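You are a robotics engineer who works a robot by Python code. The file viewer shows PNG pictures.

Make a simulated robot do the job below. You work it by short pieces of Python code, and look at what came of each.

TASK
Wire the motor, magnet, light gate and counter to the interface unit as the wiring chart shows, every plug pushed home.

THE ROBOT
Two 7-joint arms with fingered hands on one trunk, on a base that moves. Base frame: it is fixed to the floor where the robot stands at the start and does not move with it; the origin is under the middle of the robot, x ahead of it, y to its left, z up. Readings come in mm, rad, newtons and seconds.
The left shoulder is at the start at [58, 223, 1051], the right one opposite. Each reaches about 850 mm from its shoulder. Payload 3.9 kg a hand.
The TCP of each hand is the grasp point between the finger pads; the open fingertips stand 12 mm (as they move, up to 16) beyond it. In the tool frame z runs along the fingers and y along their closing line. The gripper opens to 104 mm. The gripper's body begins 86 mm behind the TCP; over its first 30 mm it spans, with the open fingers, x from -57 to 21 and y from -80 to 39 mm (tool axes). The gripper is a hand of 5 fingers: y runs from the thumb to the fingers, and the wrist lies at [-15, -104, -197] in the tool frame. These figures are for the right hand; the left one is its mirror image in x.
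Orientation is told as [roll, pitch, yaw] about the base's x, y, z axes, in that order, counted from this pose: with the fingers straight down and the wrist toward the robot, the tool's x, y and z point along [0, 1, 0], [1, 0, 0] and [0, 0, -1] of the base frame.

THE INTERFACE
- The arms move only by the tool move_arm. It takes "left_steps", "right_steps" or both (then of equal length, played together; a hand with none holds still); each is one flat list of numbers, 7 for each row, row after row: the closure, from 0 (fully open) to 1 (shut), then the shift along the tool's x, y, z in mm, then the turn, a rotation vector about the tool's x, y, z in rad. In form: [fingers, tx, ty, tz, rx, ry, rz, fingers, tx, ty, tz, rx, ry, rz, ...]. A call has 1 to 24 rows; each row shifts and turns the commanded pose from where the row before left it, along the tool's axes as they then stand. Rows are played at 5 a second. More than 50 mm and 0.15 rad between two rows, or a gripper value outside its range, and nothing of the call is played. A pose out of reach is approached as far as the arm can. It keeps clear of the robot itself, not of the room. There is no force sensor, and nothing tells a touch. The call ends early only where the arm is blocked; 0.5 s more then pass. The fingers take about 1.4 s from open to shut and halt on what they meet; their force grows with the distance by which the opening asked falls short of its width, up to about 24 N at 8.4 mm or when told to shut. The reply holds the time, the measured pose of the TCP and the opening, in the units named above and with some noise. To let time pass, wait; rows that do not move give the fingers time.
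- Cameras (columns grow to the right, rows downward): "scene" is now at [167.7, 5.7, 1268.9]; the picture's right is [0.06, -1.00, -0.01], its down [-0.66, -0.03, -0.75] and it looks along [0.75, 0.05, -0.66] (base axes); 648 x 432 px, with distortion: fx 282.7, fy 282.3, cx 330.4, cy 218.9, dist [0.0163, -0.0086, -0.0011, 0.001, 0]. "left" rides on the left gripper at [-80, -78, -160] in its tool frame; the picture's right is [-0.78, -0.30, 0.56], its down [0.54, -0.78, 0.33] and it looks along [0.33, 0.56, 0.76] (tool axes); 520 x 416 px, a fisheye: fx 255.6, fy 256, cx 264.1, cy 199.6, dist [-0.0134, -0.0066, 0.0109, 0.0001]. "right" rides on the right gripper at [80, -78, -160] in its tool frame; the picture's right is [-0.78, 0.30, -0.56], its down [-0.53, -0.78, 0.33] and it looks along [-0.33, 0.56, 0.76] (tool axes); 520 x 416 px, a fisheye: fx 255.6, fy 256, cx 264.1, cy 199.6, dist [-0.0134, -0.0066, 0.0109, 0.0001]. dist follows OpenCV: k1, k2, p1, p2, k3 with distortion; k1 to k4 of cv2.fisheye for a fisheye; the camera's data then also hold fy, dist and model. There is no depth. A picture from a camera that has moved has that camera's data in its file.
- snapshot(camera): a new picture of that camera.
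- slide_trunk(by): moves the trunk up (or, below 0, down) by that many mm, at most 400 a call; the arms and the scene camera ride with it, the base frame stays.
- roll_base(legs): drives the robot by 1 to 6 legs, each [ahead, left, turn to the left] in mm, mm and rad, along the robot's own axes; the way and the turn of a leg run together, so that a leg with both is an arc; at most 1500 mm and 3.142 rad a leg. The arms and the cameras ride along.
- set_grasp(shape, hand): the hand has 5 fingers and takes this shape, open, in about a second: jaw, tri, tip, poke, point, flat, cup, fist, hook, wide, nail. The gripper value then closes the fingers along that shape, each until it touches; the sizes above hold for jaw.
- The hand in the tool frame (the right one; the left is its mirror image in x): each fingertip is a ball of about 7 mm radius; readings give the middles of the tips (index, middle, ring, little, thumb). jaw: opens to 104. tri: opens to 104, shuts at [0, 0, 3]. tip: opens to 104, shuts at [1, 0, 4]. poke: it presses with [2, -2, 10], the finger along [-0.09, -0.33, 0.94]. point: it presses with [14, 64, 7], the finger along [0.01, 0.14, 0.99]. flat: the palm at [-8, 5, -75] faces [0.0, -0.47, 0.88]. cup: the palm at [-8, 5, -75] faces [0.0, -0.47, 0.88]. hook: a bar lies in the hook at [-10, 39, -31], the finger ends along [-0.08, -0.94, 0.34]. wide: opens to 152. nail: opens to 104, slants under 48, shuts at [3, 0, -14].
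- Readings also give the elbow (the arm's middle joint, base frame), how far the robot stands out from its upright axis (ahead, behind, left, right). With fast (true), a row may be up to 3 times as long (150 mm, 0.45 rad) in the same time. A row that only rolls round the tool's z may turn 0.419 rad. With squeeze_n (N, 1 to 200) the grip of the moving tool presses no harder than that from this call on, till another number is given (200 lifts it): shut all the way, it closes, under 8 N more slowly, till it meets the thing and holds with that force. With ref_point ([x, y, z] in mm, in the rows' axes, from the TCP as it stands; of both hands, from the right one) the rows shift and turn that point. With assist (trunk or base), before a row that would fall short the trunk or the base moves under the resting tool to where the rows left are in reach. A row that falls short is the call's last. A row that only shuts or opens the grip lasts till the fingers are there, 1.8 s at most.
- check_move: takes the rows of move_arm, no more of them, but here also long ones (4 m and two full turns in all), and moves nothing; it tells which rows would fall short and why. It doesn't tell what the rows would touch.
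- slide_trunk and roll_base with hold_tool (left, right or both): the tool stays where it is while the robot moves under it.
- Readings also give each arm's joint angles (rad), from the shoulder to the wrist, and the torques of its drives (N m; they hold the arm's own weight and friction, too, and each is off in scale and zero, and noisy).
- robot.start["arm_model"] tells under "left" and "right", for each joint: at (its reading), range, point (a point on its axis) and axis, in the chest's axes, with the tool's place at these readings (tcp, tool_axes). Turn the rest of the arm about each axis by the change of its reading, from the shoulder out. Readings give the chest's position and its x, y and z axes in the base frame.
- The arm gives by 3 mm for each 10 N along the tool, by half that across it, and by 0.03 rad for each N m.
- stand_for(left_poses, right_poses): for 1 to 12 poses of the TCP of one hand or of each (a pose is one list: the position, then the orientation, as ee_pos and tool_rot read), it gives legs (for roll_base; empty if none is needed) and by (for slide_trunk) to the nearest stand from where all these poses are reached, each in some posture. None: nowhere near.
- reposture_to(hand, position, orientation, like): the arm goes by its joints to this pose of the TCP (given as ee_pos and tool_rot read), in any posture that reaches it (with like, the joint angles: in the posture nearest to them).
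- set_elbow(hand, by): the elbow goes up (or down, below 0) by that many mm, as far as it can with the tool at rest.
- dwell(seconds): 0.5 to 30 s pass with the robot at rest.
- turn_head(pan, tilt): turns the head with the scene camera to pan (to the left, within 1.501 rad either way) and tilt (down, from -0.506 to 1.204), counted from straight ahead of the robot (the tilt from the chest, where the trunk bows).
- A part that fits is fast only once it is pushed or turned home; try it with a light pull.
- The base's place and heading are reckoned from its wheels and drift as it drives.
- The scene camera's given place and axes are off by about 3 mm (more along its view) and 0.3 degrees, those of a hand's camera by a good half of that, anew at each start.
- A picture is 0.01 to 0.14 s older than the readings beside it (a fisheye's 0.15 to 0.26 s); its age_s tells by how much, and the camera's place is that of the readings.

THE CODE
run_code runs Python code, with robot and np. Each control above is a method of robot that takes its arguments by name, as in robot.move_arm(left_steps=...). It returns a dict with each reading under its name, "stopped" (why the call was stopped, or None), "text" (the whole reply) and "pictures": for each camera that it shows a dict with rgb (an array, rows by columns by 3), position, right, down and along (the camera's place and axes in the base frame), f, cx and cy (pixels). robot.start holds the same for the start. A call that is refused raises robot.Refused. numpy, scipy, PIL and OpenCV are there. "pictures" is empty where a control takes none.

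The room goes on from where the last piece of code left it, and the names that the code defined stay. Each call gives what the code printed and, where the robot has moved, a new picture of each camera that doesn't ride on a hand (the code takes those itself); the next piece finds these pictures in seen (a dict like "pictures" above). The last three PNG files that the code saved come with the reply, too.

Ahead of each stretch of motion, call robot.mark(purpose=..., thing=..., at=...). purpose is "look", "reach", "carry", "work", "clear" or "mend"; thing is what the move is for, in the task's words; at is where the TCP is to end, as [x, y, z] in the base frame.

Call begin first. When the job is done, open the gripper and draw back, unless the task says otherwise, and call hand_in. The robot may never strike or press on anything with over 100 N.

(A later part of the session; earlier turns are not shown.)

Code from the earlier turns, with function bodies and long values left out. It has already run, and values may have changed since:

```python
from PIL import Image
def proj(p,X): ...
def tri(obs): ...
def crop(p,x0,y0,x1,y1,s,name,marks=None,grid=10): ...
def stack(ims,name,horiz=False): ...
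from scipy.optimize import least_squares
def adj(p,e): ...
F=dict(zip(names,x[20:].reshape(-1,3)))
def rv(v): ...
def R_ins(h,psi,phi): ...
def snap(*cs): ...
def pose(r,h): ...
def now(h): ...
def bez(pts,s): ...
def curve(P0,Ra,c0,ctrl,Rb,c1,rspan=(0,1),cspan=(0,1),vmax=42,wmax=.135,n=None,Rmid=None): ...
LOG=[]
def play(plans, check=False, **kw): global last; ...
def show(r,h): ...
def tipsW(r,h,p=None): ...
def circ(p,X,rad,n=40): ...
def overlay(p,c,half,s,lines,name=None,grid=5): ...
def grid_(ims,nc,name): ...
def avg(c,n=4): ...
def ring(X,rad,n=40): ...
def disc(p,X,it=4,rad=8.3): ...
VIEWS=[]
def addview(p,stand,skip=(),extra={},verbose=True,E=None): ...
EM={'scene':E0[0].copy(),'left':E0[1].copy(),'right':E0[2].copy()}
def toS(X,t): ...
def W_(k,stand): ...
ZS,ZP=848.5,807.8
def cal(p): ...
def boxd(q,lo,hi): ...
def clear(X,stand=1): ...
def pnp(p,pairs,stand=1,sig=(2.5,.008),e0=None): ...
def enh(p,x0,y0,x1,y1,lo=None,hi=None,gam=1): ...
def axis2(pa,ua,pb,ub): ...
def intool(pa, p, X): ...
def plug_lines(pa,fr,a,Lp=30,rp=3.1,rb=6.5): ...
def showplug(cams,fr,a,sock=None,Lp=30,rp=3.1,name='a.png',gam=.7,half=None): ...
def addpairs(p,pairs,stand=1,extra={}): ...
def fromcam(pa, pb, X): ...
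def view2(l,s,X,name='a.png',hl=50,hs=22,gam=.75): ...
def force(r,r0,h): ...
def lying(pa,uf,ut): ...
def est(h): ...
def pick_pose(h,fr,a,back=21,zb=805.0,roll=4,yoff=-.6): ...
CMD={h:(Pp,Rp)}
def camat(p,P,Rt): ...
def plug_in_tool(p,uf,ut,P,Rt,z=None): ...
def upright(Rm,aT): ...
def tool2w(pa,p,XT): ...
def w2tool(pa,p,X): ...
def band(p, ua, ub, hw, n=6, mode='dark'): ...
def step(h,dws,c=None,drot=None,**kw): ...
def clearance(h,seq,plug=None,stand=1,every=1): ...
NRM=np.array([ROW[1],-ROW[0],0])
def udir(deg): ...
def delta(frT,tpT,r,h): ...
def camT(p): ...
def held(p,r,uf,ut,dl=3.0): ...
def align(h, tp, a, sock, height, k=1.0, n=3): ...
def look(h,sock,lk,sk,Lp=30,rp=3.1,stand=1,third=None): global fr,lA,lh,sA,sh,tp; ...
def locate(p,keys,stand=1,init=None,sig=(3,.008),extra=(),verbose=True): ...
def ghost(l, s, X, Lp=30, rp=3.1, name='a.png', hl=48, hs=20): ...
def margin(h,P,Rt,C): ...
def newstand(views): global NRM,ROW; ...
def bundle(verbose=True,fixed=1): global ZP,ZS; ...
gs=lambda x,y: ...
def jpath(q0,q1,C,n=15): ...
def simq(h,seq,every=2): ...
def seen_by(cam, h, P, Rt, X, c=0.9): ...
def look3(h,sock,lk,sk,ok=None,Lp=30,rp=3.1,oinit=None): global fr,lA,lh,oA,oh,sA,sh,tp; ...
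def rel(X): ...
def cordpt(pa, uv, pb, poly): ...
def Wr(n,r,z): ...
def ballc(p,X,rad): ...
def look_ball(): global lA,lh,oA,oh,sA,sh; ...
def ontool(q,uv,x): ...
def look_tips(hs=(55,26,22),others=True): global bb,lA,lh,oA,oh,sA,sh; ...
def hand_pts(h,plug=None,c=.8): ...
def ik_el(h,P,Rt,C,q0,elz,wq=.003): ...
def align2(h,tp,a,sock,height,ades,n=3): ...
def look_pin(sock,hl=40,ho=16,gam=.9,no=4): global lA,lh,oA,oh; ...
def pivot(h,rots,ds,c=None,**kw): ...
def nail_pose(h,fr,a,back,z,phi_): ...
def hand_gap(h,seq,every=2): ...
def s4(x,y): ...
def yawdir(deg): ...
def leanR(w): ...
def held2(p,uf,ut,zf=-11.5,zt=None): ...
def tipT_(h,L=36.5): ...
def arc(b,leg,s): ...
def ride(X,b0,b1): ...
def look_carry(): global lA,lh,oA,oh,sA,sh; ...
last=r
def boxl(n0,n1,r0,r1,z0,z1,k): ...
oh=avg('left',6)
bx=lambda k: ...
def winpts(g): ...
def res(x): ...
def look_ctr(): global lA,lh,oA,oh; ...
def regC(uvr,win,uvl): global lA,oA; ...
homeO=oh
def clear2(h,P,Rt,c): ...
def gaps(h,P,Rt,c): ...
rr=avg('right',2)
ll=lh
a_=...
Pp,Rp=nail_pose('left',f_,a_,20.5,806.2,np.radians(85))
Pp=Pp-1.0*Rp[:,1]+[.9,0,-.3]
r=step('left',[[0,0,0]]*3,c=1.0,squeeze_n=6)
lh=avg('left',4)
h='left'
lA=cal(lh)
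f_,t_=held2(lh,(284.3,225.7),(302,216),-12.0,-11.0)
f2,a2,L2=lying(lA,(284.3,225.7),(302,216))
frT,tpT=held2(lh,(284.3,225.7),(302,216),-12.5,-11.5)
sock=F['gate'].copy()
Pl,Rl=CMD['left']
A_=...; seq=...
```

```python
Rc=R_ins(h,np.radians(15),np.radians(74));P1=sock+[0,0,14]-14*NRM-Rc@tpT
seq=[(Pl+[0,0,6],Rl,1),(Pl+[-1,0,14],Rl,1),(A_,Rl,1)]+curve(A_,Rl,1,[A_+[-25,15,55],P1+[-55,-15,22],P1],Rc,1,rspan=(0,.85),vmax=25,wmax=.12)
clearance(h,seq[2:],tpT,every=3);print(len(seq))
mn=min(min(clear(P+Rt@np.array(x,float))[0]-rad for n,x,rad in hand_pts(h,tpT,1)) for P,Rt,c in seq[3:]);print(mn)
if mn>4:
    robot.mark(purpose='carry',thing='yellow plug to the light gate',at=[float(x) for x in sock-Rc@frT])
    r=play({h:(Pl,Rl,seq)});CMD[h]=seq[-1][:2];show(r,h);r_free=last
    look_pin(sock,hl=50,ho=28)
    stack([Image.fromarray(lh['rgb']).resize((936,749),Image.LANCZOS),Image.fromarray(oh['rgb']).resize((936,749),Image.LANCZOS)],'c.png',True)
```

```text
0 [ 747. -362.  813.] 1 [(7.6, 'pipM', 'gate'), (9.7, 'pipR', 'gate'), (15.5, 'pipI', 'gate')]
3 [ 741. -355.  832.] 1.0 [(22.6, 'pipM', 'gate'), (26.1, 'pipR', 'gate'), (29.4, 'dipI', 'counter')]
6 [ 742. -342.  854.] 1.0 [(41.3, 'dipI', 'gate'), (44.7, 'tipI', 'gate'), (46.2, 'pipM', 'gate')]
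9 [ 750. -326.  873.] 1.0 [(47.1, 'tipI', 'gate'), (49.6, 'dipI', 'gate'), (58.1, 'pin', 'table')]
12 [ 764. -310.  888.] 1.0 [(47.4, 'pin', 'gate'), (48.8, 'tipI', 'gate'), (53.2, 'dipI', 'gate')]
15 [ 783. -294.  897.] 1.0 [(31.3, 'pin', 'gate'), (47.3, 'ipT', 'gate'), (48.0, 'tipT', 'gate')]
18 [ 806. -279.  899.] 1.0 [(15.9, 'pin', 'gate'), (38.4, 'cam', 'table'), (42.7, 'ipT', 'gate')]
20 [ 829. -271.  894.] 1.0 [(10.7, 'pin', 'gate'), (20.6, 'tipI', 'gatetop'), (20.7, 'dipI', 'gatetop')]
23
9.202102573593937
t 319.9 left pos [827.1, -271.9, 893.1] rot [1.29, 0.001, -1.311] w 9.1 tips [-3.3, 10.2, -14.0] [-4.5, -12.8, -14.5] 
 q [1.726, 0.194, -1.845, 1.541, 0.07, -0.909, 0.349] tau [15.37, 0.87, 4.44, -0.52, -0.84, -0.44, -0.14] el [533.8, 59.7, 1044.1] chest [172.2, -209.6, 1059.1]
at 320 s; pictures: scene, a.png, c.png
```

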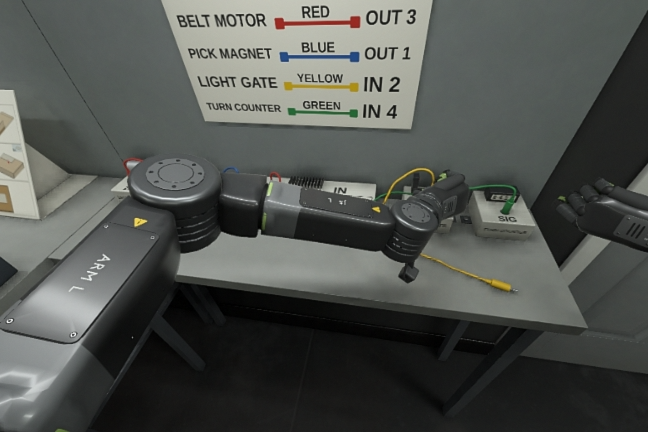

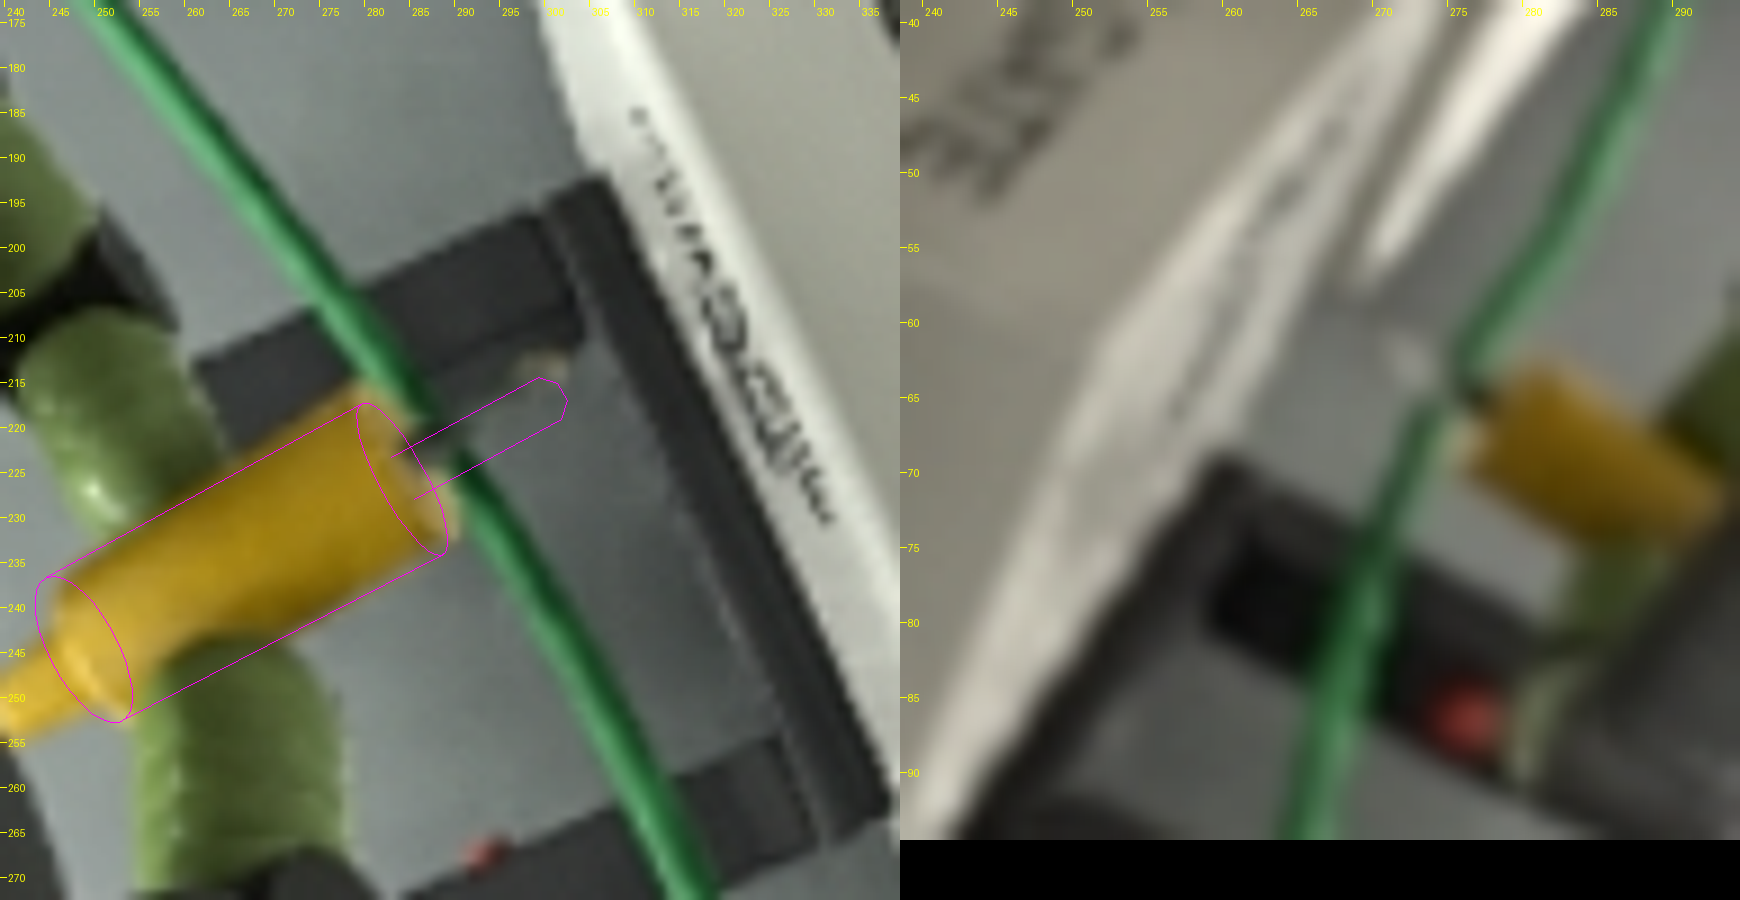

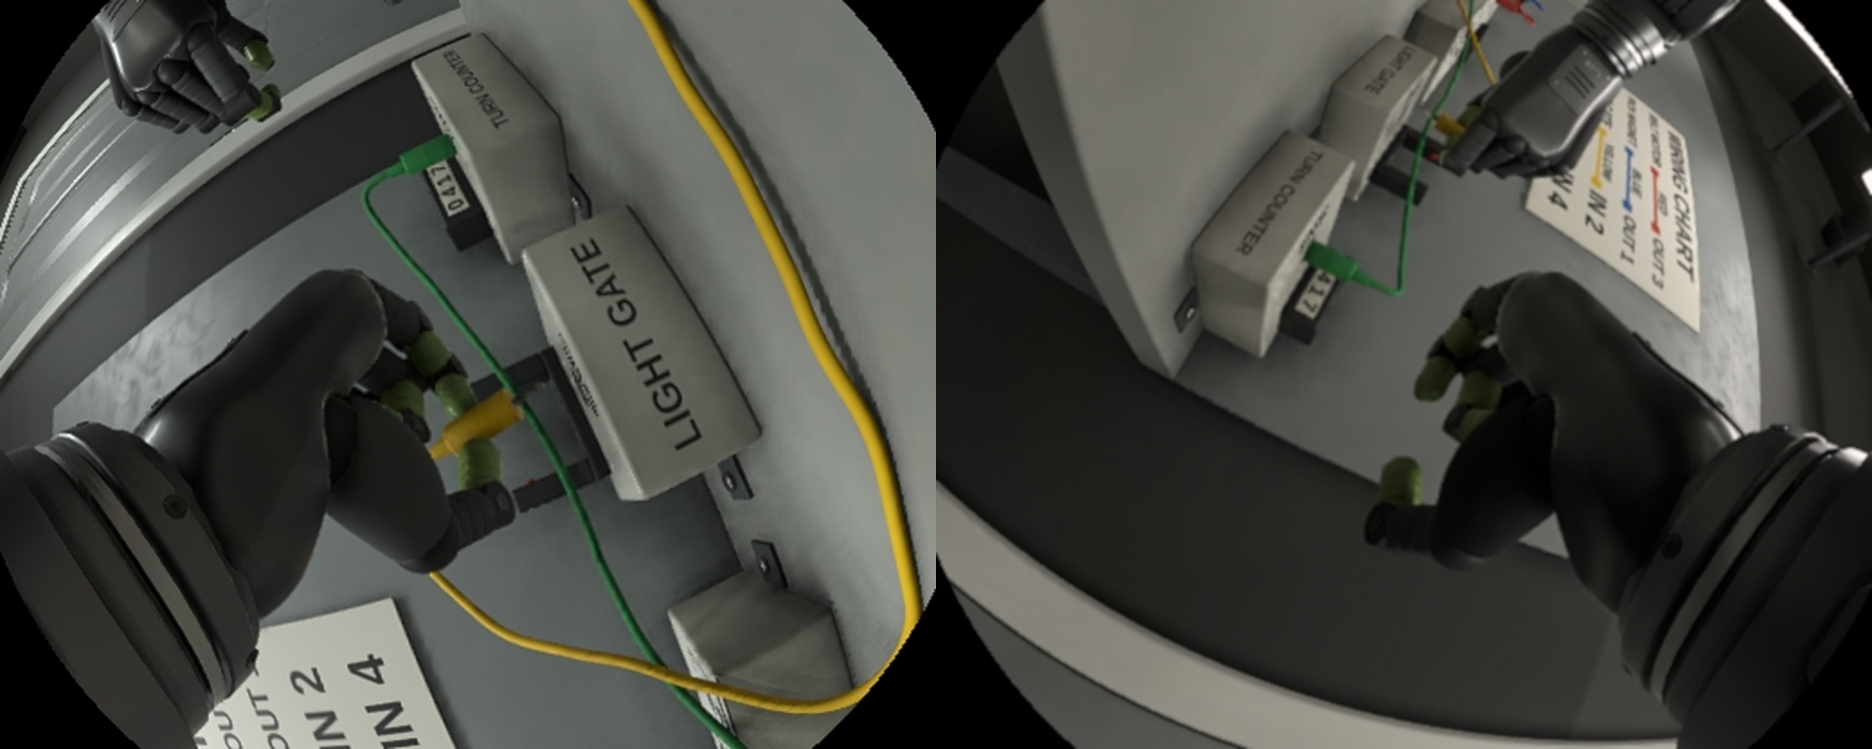

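```python
lh,oh=avg('left',6),avg('right',8)
vR=[v for v in VIEWS if v['p']['cam']=='right' and v['stand']==1][0]['p']
a_=crop(enh(homeO,320,160,430,300,gam=.6),320,160,430,300,7,None,grid=10)
b_=crop(enh(vR,205,275,270,340,gam=.6),205,275,270,340,15,None,grid=5)
stack([a_,b_],'a.png',True)
a_=crop(enh(lh,250,175,350,290,gam=.6),250,175,350,290,8.5,None,grid=10)
b_=crop(enh(oh,230,40,295,120,gam=.7),230,40,295,120,12.5,None,grid=5)
stack([a_,b_],'b.png',True)
```

```text
at 320 s; pictures: a.png, b.png
```

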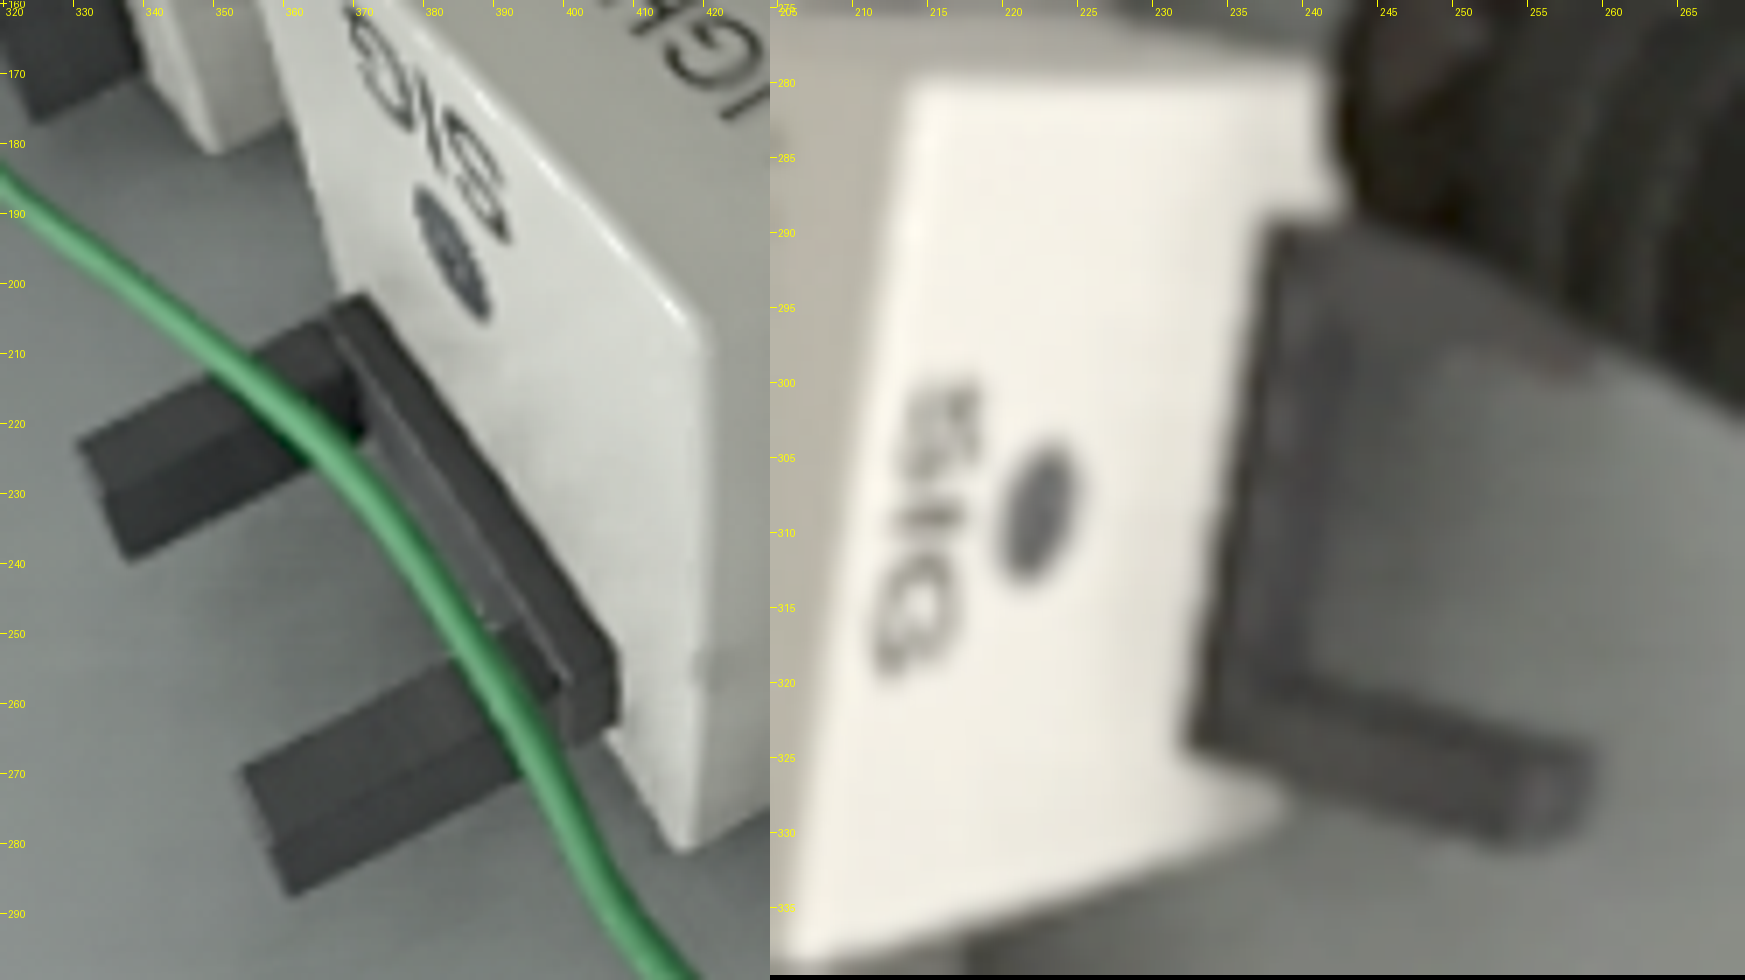

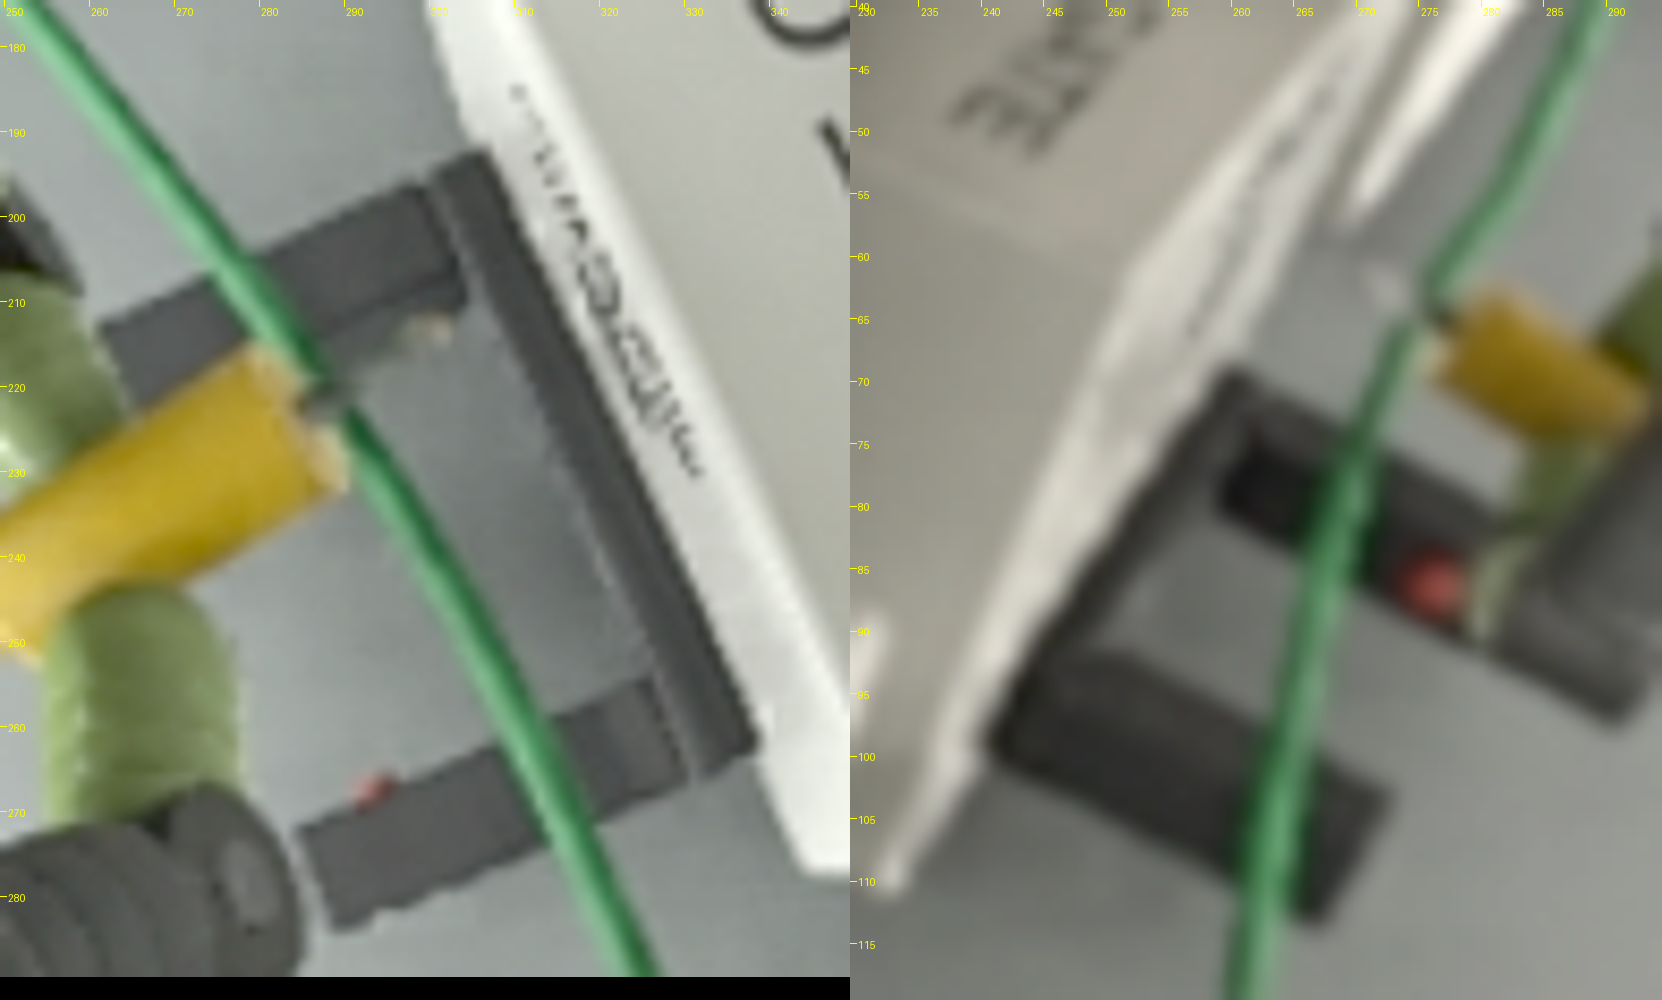

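```python
cg=rel(F['gate'])[1]
def gpt(g,k):
    nb,nb2,wb,n1,n2,wo,wi,zt,nl,rl,zl,r0=g
    T=dict(bR=(nb,-wb,ZS),bL=(nb,wb,ZS),bLb=(nb2,wb,ZS),bRb=(nb2,-wb,ZS),Rfo=(n1,-wo,zt),Rfi=(n1,-wi,zt),Rbi=(n2,-wi,zt),Rbo=(n2,-wo,zt),Lfi=(n1,wi,zt),Lfo=(n1,wo,zt),Lbo=(n2,wo,zt),Lbi=(n2,wi,zt),led=(nl,rl,zl),ring=(0,-r0,ZS))
    n,r_,z=T[k];return Wr(n,cg+r0+r_,z)
obsG=[(homeO,dict(bR=(371.3,201.2),bL=(408,253),bLb=(408,263.5),Rfo=(330.3,222.7),Rfi=(334,230.5),Rbi=(338,240),Lfi=(353.7,269.5),Lfo=(358,281),Lbo=(361.3,288),ring=(384.3,195.8))),
      (vR,dict(bL=(237.7,288.8),bR=(231.8,324.7),ring=(222.4,308.7))),
      (lh,dict(bR=(306.7,191.7),bL=(339,262),Lfi=(284.2,272),Lfo=(288.7,284.3),led=(293.3,267.7),Rfo=(261,213))),
      (oh,dict(bL=(259.8,68.7),bRb=(239.7,100),Rfi=(273,103),Rbo=(267,114.3),Lbi=(290.5,98),led=(276.4,86.5)))]
def resG(x,verbose=False):
    g=x[:12];out=[g[11]/.2]
    for i,(p,o) in enumerate(obsG):
        d=x[12+6*i:18+6*i];pa=adj(p,EM[p['cam']]+d)
        e={k:proj(pa,gpt(g,k))[0]-uv for k,uv in o.items()}
        if verbose: print({k:v.round(1).tolist() for k,v in e.items()},d*[1,1,1,1e3,1e3,1e3])
        for k,v in e.items(): out+=list(v/(.2 if k=='ring' else .4))
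        out+=list(d[:3]/1.3)+list(d[3:]/.004)
    return np.array(out)
so=least_squares(resG,np.r_[38,54,32,40,54,31,21,893,46,20,885,0,np.zeros(24)],x_scale=[1]*12+[1,1,1,.003,.003,.003]*4,loss='soft_l1');GG=so.x[:12];print(GG);resG(so.x,True)
lA=adj(lh,EM['left']+so.x[24:30]);oA=adj(oh,EM['right']+so.x[30:36]);dO=so.x[30:36]
print(proj(oA,sock),proj(lA,sock))
fr,e1=tri([(lA,(285,223.3)),(oA,(278.3,66))]);tp,e2=tri([(lA,(302.3,212.3)),(oA,(270.7,61.2))]);print(fr-sock,e1,tp-sock,e2,np.linalg.norm(tp-fr))
fr2,re_=axis2(lA,[(285,223.3),(250,245)],oA,[(278.3,66),(291,73.3)]);a=(fr2-re_)/np.linalg.norm(fr2-re_);print(a,np.linalg.norm(fr2-re_),(tp-fr)/np.linalg.norm(tp-fr))
print('tool',w2tool(lA,lh,re_),w2tool(lA,lh,fr),w2tool(lA,lh,tp))
showplug([lA,oA],fr,a,sock,14,1.75,'a.png',half=35)
```

```text
[ 38.59  55.93  34.44  38.77  54.75  34.76  23.48 893.72  45.97  22.31 885.56  -0.06]
{'bR': [0.5, -0.1], 'bL': [0.0, 0.3], 'bLb': [0.1, -0.3], 'Rfo': [-0.2, 0.0], 'Rfi': [0.2, 0.2], 'Rbi': [0.2, -0.0], 'Lfi': [-0.3, 0.2], 'Lfo': [0.5, -0.5], 'Lbo': [0.0, 0.0], 'ring': [-0.3, 0.0]} [ 0.4  -0.06  1.12 -0.98  3.31 -5.84]
{'bL': [-0.5, -0.3], 'bR': [-0.2, 0.1], 'ring': [0.1, 0.0]} [ 0.09 -0.01  0.03  0.34 -0.66 -0.3 ]
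{'bR': [0.0, 0.2], 'bL': [0.1, -0.2], 'Lfi': [-0.2, 0.2], 'Lfo': [0.2, -0.1], 'led': [0.1, -0.1], 'Rfo': [-0.6, -0.0]} [-0.55 -0.5   0.02  0.5  -2.22 -2.1 ]
{'bL': [-0.0, -0.2], 'bRb': [-0.3, 0.2], 'Rfi': [0.4, 0.3], 'Rbo': [0.0, 0.1], 'Lbi': [-11.3, -6.0], 'led': [0.2, 0.1]} [-0.92  0.75 -0.16 -0.74 -4.25 -2.56]
[[259.85  61.96]] [[321.2  214.96]]
[-10.71  -3.23  25.82] [array([-0.2,  0.1]), array([-0.1, -0. ])] [-12.82  -4.68  12.7 ] [array([-1.2,  0.7]), array([-0.6, -0.3])] 13.368712688079876
[-0.1  -0.12 -0.99] 29.54488776854491 [-0.16 -0.11 -0.98]
tool [  5.19  -2.78 -15.94] [-23.74  -0.21 -11.47] [-37.01   0.65 -10.14]
at 320 s; pictures: a.png
```

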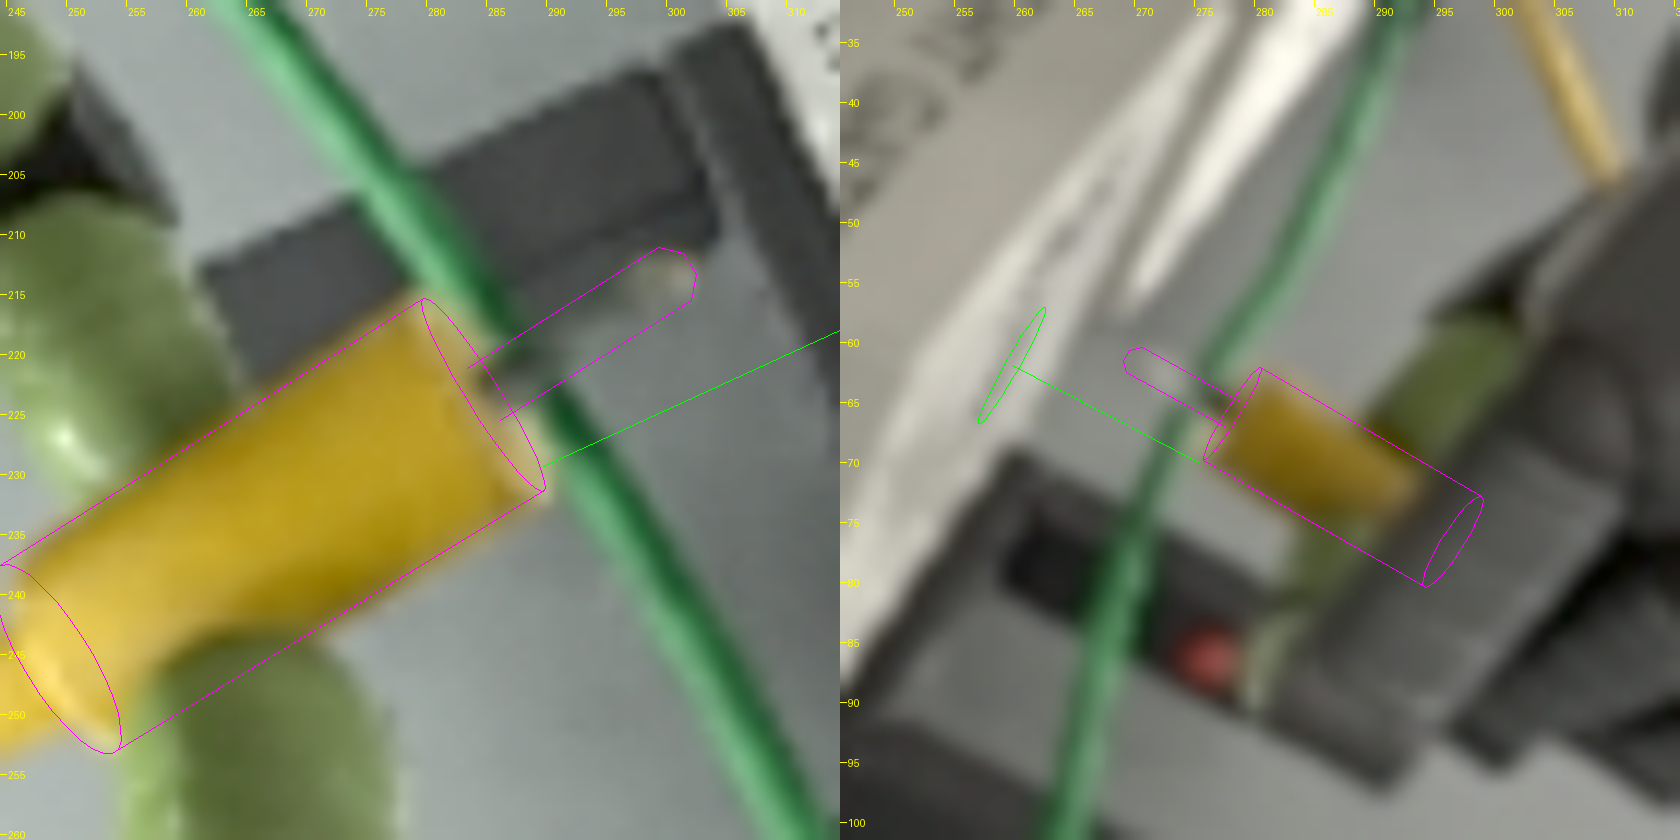

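```python
del obsG[3][1]['Lbi']
so=least_squares(resG,so.x,x_scale=[1]*12+[1,1,1,.003,.003,.003]*4,loss='soft_l1');GG=so.x[:12];print(GG)
lA=adj(lh,EM['left']+so.x[24:30]);oA=adj(oh,EM['right']+so.x[30:36]);dO=so.x[30:36];print(proj(oA,sock))
fr,e1=tri([(lA,(285,223.3)),(oA,(278.3,66))]);fr2,re_=axis2(lA,[(285,223.3),(250,245)],oA,[(278.3,66),(291,73.3)]);a=(fr2-re_)/np.linalg.norm(fr2-re_)
a=a+np.array([-.015,0,0]);a/=np.linalg.norm(a);tp=fr+14*a;print(tp-sock,a)
frT,tpT=w2tool(lA,lh,fr),w2tool(lA,lh,tp)
ades=np.array([-.085,-.03,-1]);ades/=np.linalg.norm(ades)
ax=np.cross(a,ades);Rn=rv(ax)@CMD[h][1];clearance(h,[(sock-Rn@frT,Rn,1)]);print(np.degrees(np.arcsin(Rn[2,0])))
r=align2(h,tp,a,sock,3.0,ades);r_free=last
def look_gate():
    global lh,oh
    snap(h);lh,oh=avg(h,5),avg('right',8)
    a_=crop(enh(lh,250,180,340,280,gam=.6),250,180,340,280,10,None,grid=5)
    b_=crop(enh(oh,240,45,290,105,gam=.7),240,45,290,105,17,None,grid=5)
    stack([a_,b_],'a.png',True)
look_gate()
```

```text
[ 38.57  55.96  34.43  38.77  54.68  34.76  23.5  893.66  46.11  22.3  885.61  -0.06]
[[259.74  61.87]]
[-12.27  -4.87  12.1 ] [-0.12 -0.12 -0.99]
0 [ 838. -271.  868.] 1 [(3.3, 'cam', 'table'), (11.4, 'pipI', 'gate'), (11.6, 'dipI', 'gate')]
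76.39281083930315
0 [ 840. -269.  886.] 1.0 [(9.4, 'tipI', 'gatetop'), (9.6, 'dipI', 'gatetop'), (14.9, 'pipM', 'gatetop')]
1 [ 840. -269.  873.] 1 [(8.3, 'cam', 'table'), (9.4, 'tipI', 'gatetop'), (9.6, 'dipI', 'gatetop')]
t 320.8 left pos [838.9, -270.0, 884.6] rot [1.34, 0.079, -1.313] w 9.1 tips [-3.3, 10.2, -14.0] [-4.5, -12.8, -14.5] 
 q [1.73, 0.164, -1.881, 1.484, 0.07, -0.89, 0.295] tau [15.26, 0.18, 4.35, -0.88, -0.77, -0.62, -0.16] el [535.1, 54.1, 1046.8] chest [172.3, -209.7, 1059.1]
at 321 s; pictures: scene, a.png
```

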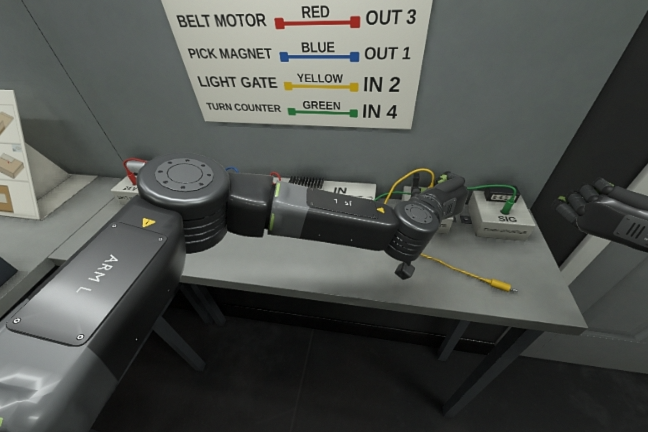

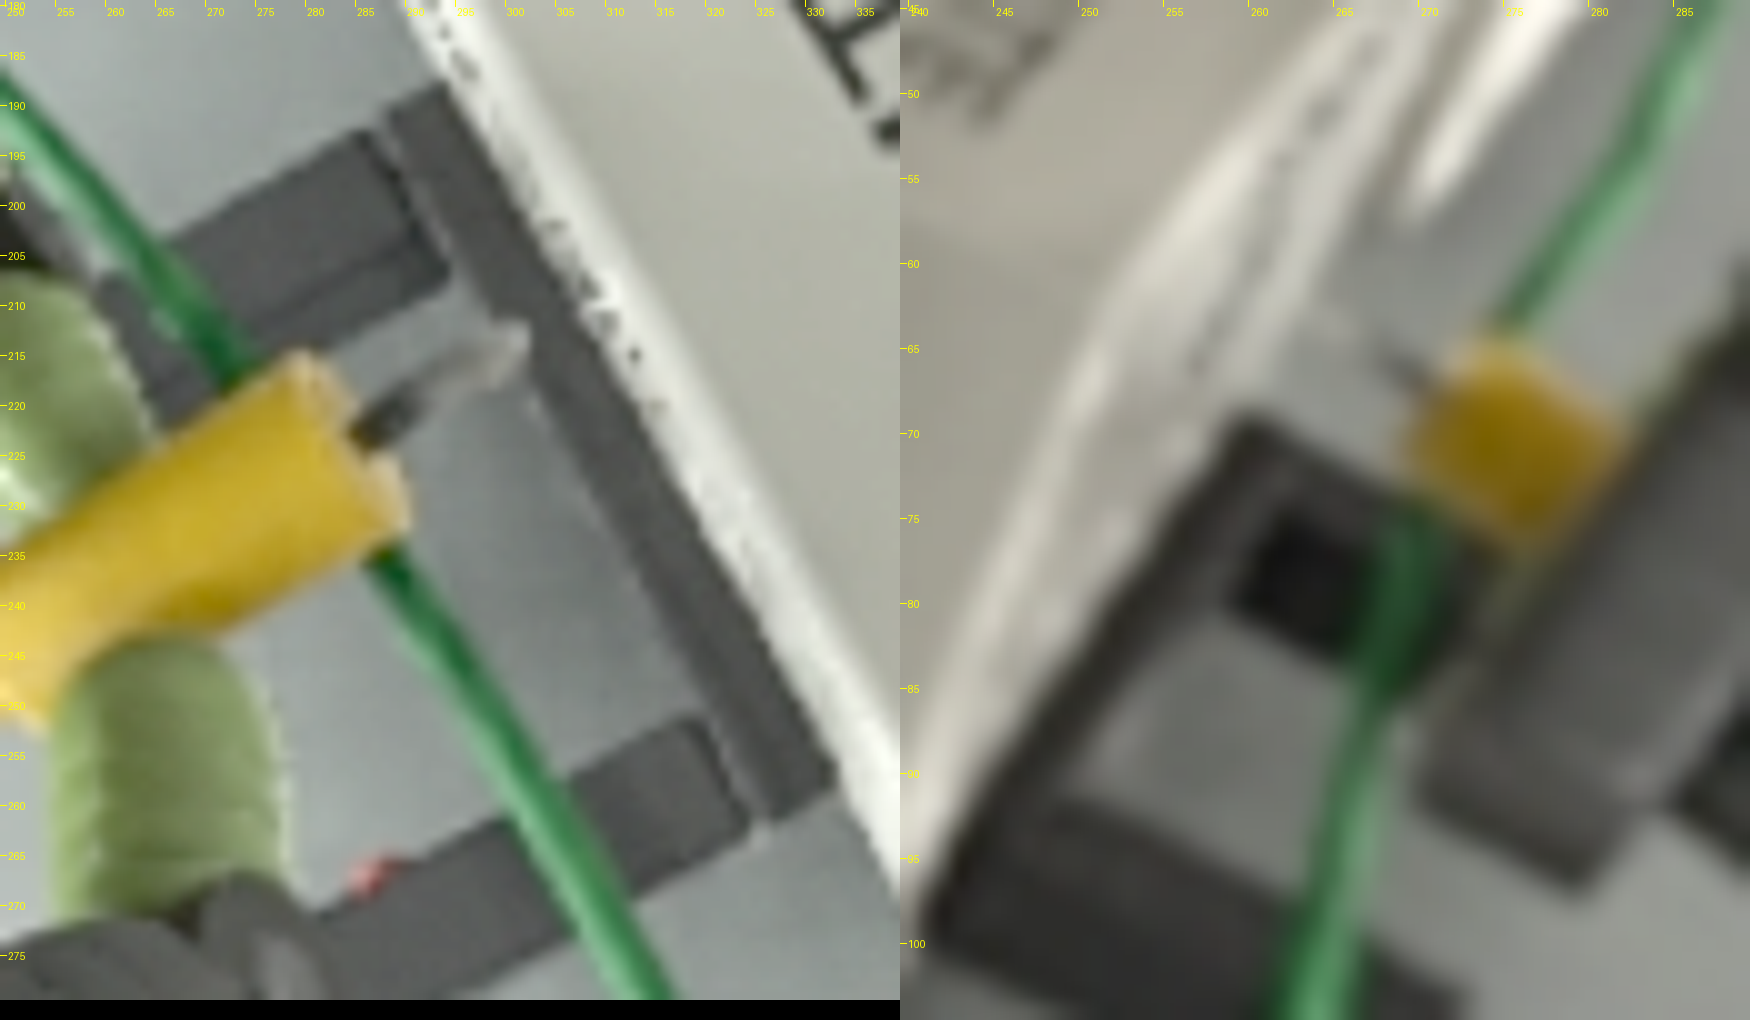

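```python
oA0=oA
def regG(o):
    global lA,oA
    d,e=pnp(lh,[(gpt(GG,k),uv,.35) for k,uv in o.items()],sig=(1.3,.004));lA=adj(lh,EM['left']+d);print(d*[1,1,1,1e3,1e3,1e3],e.round(1).tolist())
    oA=dict(oA0);oA['rgb']=oh['rgb']
regG(dict(bR=(294.5,187.5),bL=(333.5,257.5),led=(286.5,267),Rfo=(258.8,207.5)))
fr,e1=tri([(lA,(285,223.3)),(oA,(271.5,67.8))]);tp,e2=tri([(lA,(302,212.7)),(oA,(263.5,63.2))]);print(fr-sock,e1,tp-sock,e2)
print('model',tool2w(lA,lh,frT)-sock,tool2w(lA,lh,tpT)-sock)
f_m,t_m=tool2w(lA,lh,frT),tool2w(lA,lh,tpT)
showplug([lA,oA],f_m,(t_m-f_m)/14,sock,14,1.75,'a.png',half=24)
```

```text
[ -0.66   0.37  -1.15  -1.84  -2.51 -10.92] [[0.1, -0.2], [0.0, -0.2], [0.2, 0.0], [-10.1, 5.5]]
[ 0.26  0.63 18.74] [array([-0.1,  0.1]), array([-0.,  0.])] [-0.72  0.2   5.3 ] [array([-0.4,  0.3]), array([-0.2, -0.1])]
model [ 0.18  0.65 18.93] [-1.07  0.09  5.  ]
at 321 s; pictures: a.png
```

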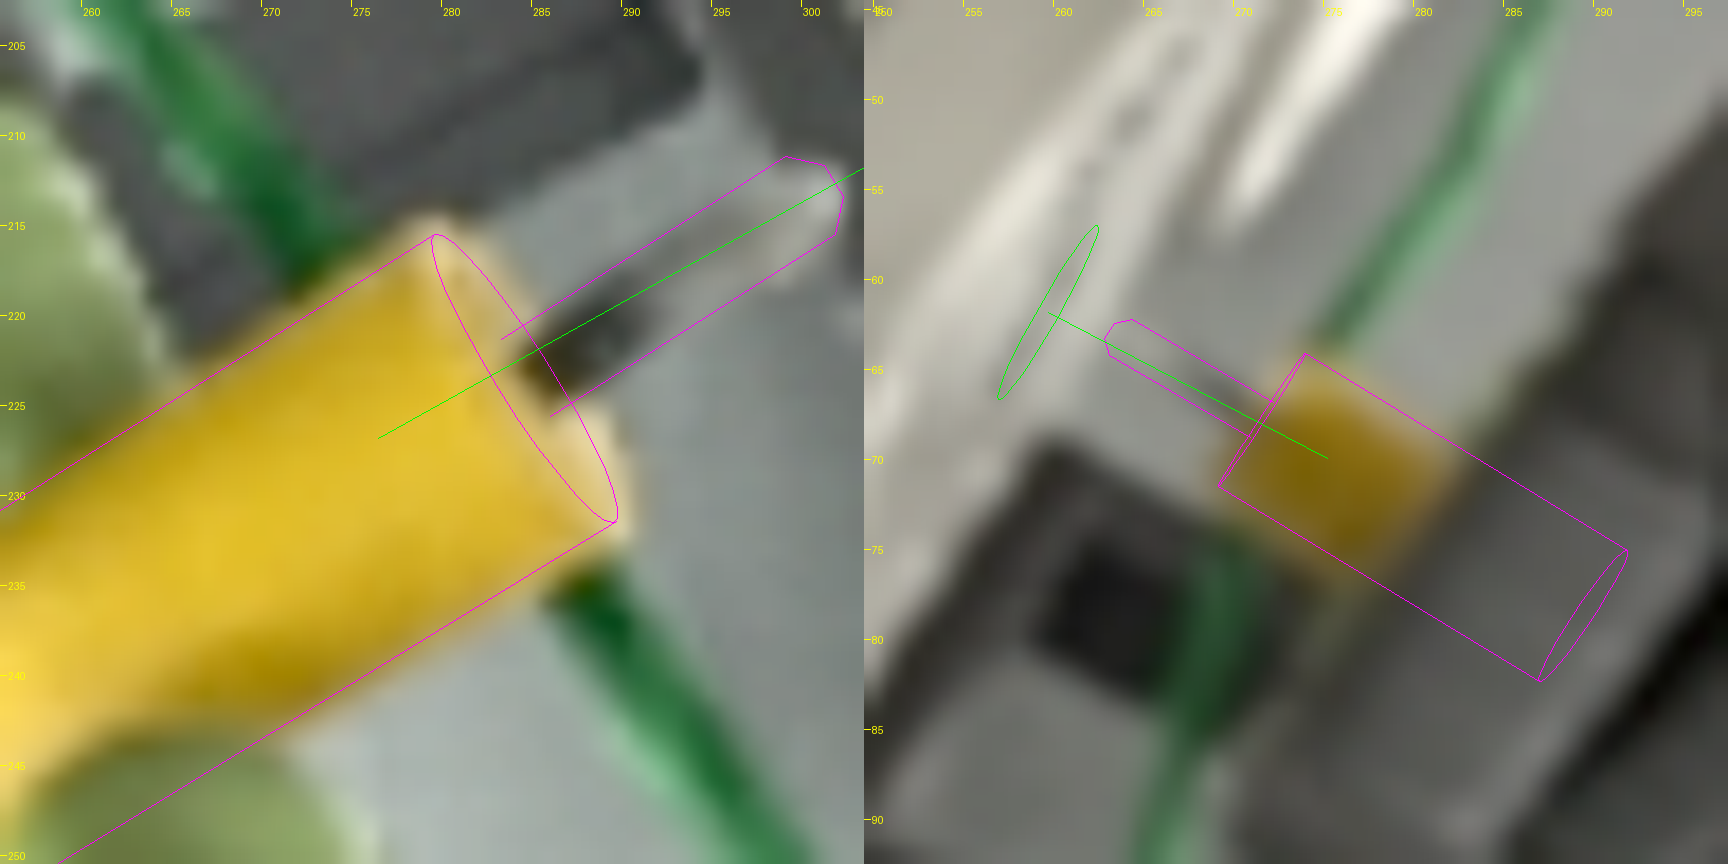

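```python
regG(dict(bR=(294.5,187.5),bL=(333.5,257.5),led=(286.5,267)))
fr,e1=tri([(lA,(285,223.3)),(oA,(271.5,67.8))]);tp,e2=tri([(lA,(302,212.7)),(oA,(263.5,63.2))]);print(fr-sock,e1,tp-sock,e2)
print('model',tool2w(lA,lh,frT)-sock,tool2w(lA,lh,tpT)-sock)
print('nominal',tool2w(cal(lh),lh,tpT)-sock, CMD[h][0]+CMD[h][1]@tpT-sock)
```

```text
[-0.47  0.21 -0.73 -1.27 -1.55 -4.79] [[-0.4, -0.1], [0.1, -0.1], [0.2, 0.3]]
[ 0.24  0.57 18.59] [array([-0.2,  0.2]), array([-0.1, -0. ])] [-0.7   0.22  5.16] [array([-0.6,  0.4]), array([-0.3, -0.1])]
model [ 0.6   0.48 18.67] [-0.64  0.    4.73]
nominal [ 0.12 -0.18  4.06] [0.89 1.31 4.04]
at 321 s; pictures: none, as the robot has not moved
```

```python
robot.mark(purpose='work',thing='yellow plug into the light gate socket',at=[838,-270,866])
r=step(h,[[.4,0,-2],[0,0,-2],[0,0,-2.3],[0,0,-2.7]])
look_gate()
```

```text
moved [-1.3 -0.5 -6.5] asked [ 0.4  0.  -9. ] lag [-2.52 -1.33  1.56] F [-0.29 -0.49 -2.85]
t 322.0 left pos [837.6, -270.5, 878.1] rot [1.342, 0.077, -1.313] w 9.1 tips [-3.2, 10.8, -13.8] [-3.5, -14.5, -15.3] 
 q [1.709, 0.161, -1.881, 1.471, 0.047, -0.887, 0.302] tau [13.27, 1.08, 3.38, -0.27, -0.31, -0.31, 0.0] el [534.2, 51.1, 1042.2] chest [171.8, -209.7, 1059.2]
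at 322 s; pictures: scene, a.png
```

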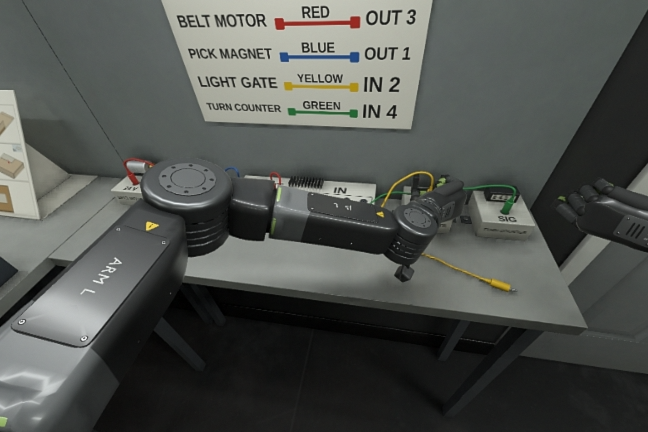

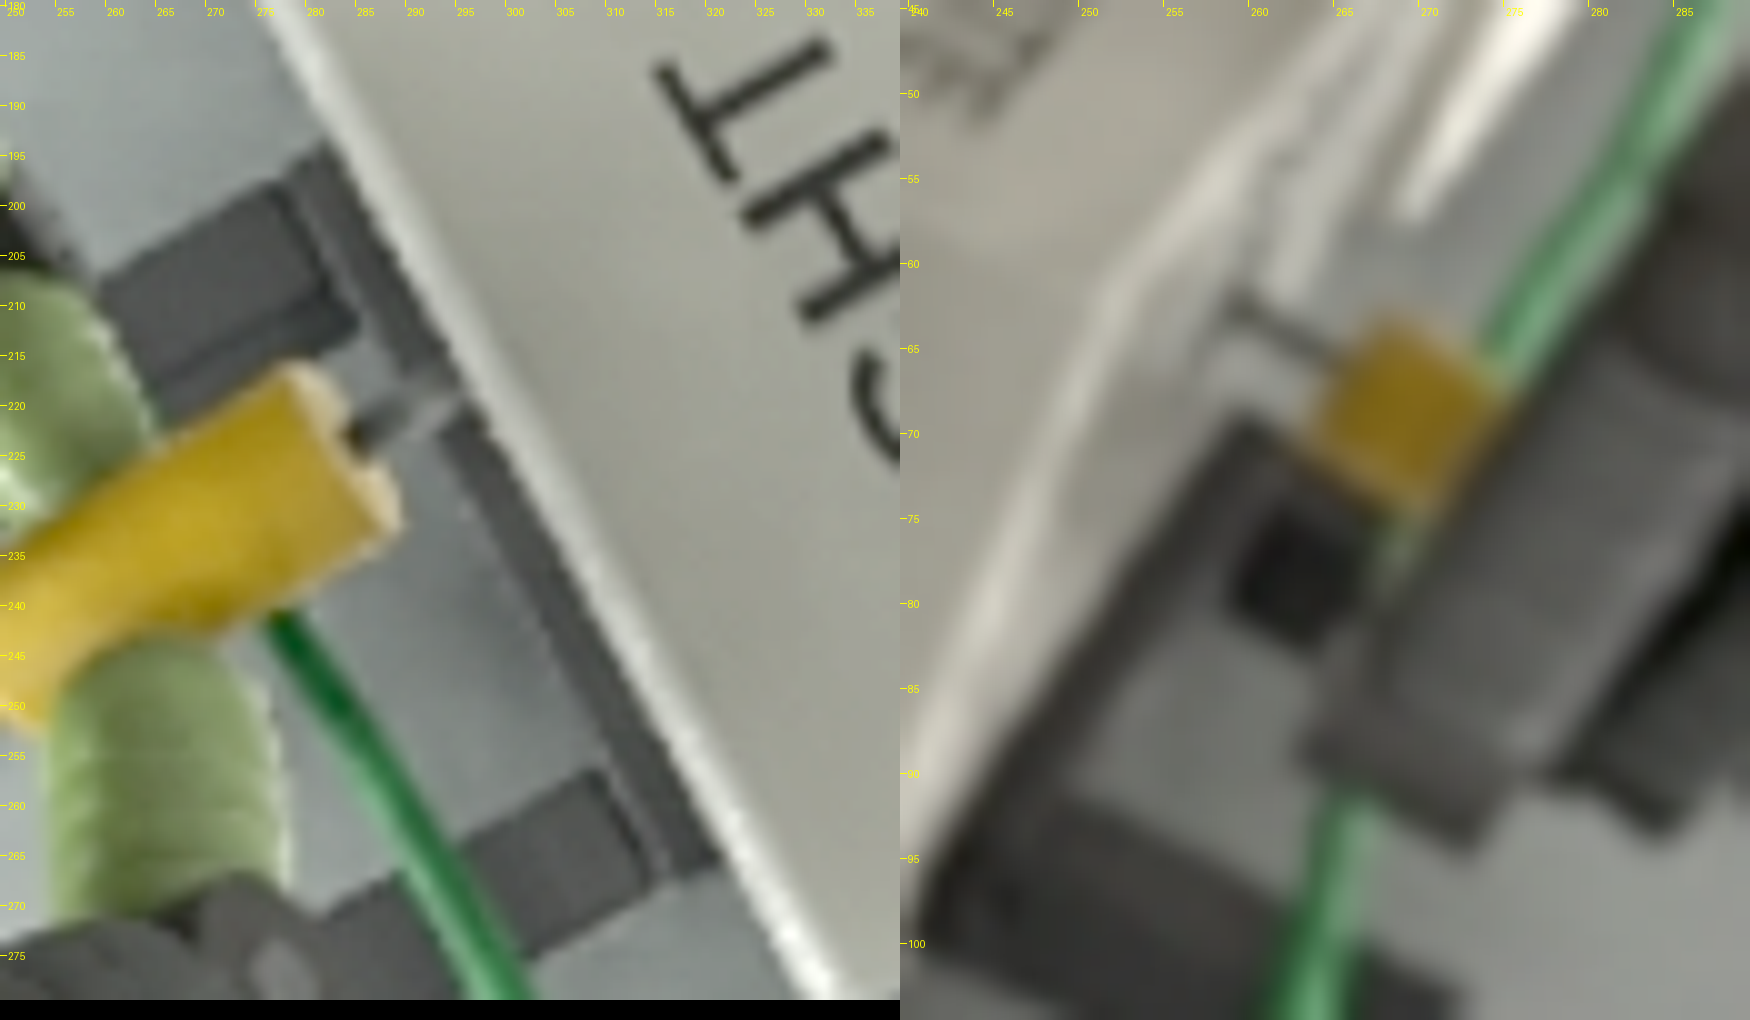

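```python
r=pivot(h,[[0,0,0],[0,-.03,0],[0,-.03,0],[0,-.03,0]],[[-.4,-.1,-1.8],[-.4,-.1,-1.5],[-.3,0,-1.2],[0,0,-1]])
print(np.degrees(np.arcsin(CMD[h][1][2,0])))
look_gate()
```

```text
moved [ 0.6  0.5 -5.6] lag [-0.74 -0.7   2.66] F [ 1.82 -1.22 -3.8 ]
t 323.3 left pos [838.2, -270.0, 872.5] rot [1.255, 0.08, -1.311] w 7.9 tips [-3.3, 9.7, -13.6] [-3.1, -13.4, -16.3] 
 q [1.737, 0.157, -1.887, 1.461, 0.166, -0.853, 0.291] tau [14.24, 0.56, 3.44, -0.92, -0.18, -0.27, -0.11] el [536.5, 49.7, 1050.0] chest [172.1, -209.8, 1058.7]
71.43696715893914
at 323 s; pictures: scene, a.png
```

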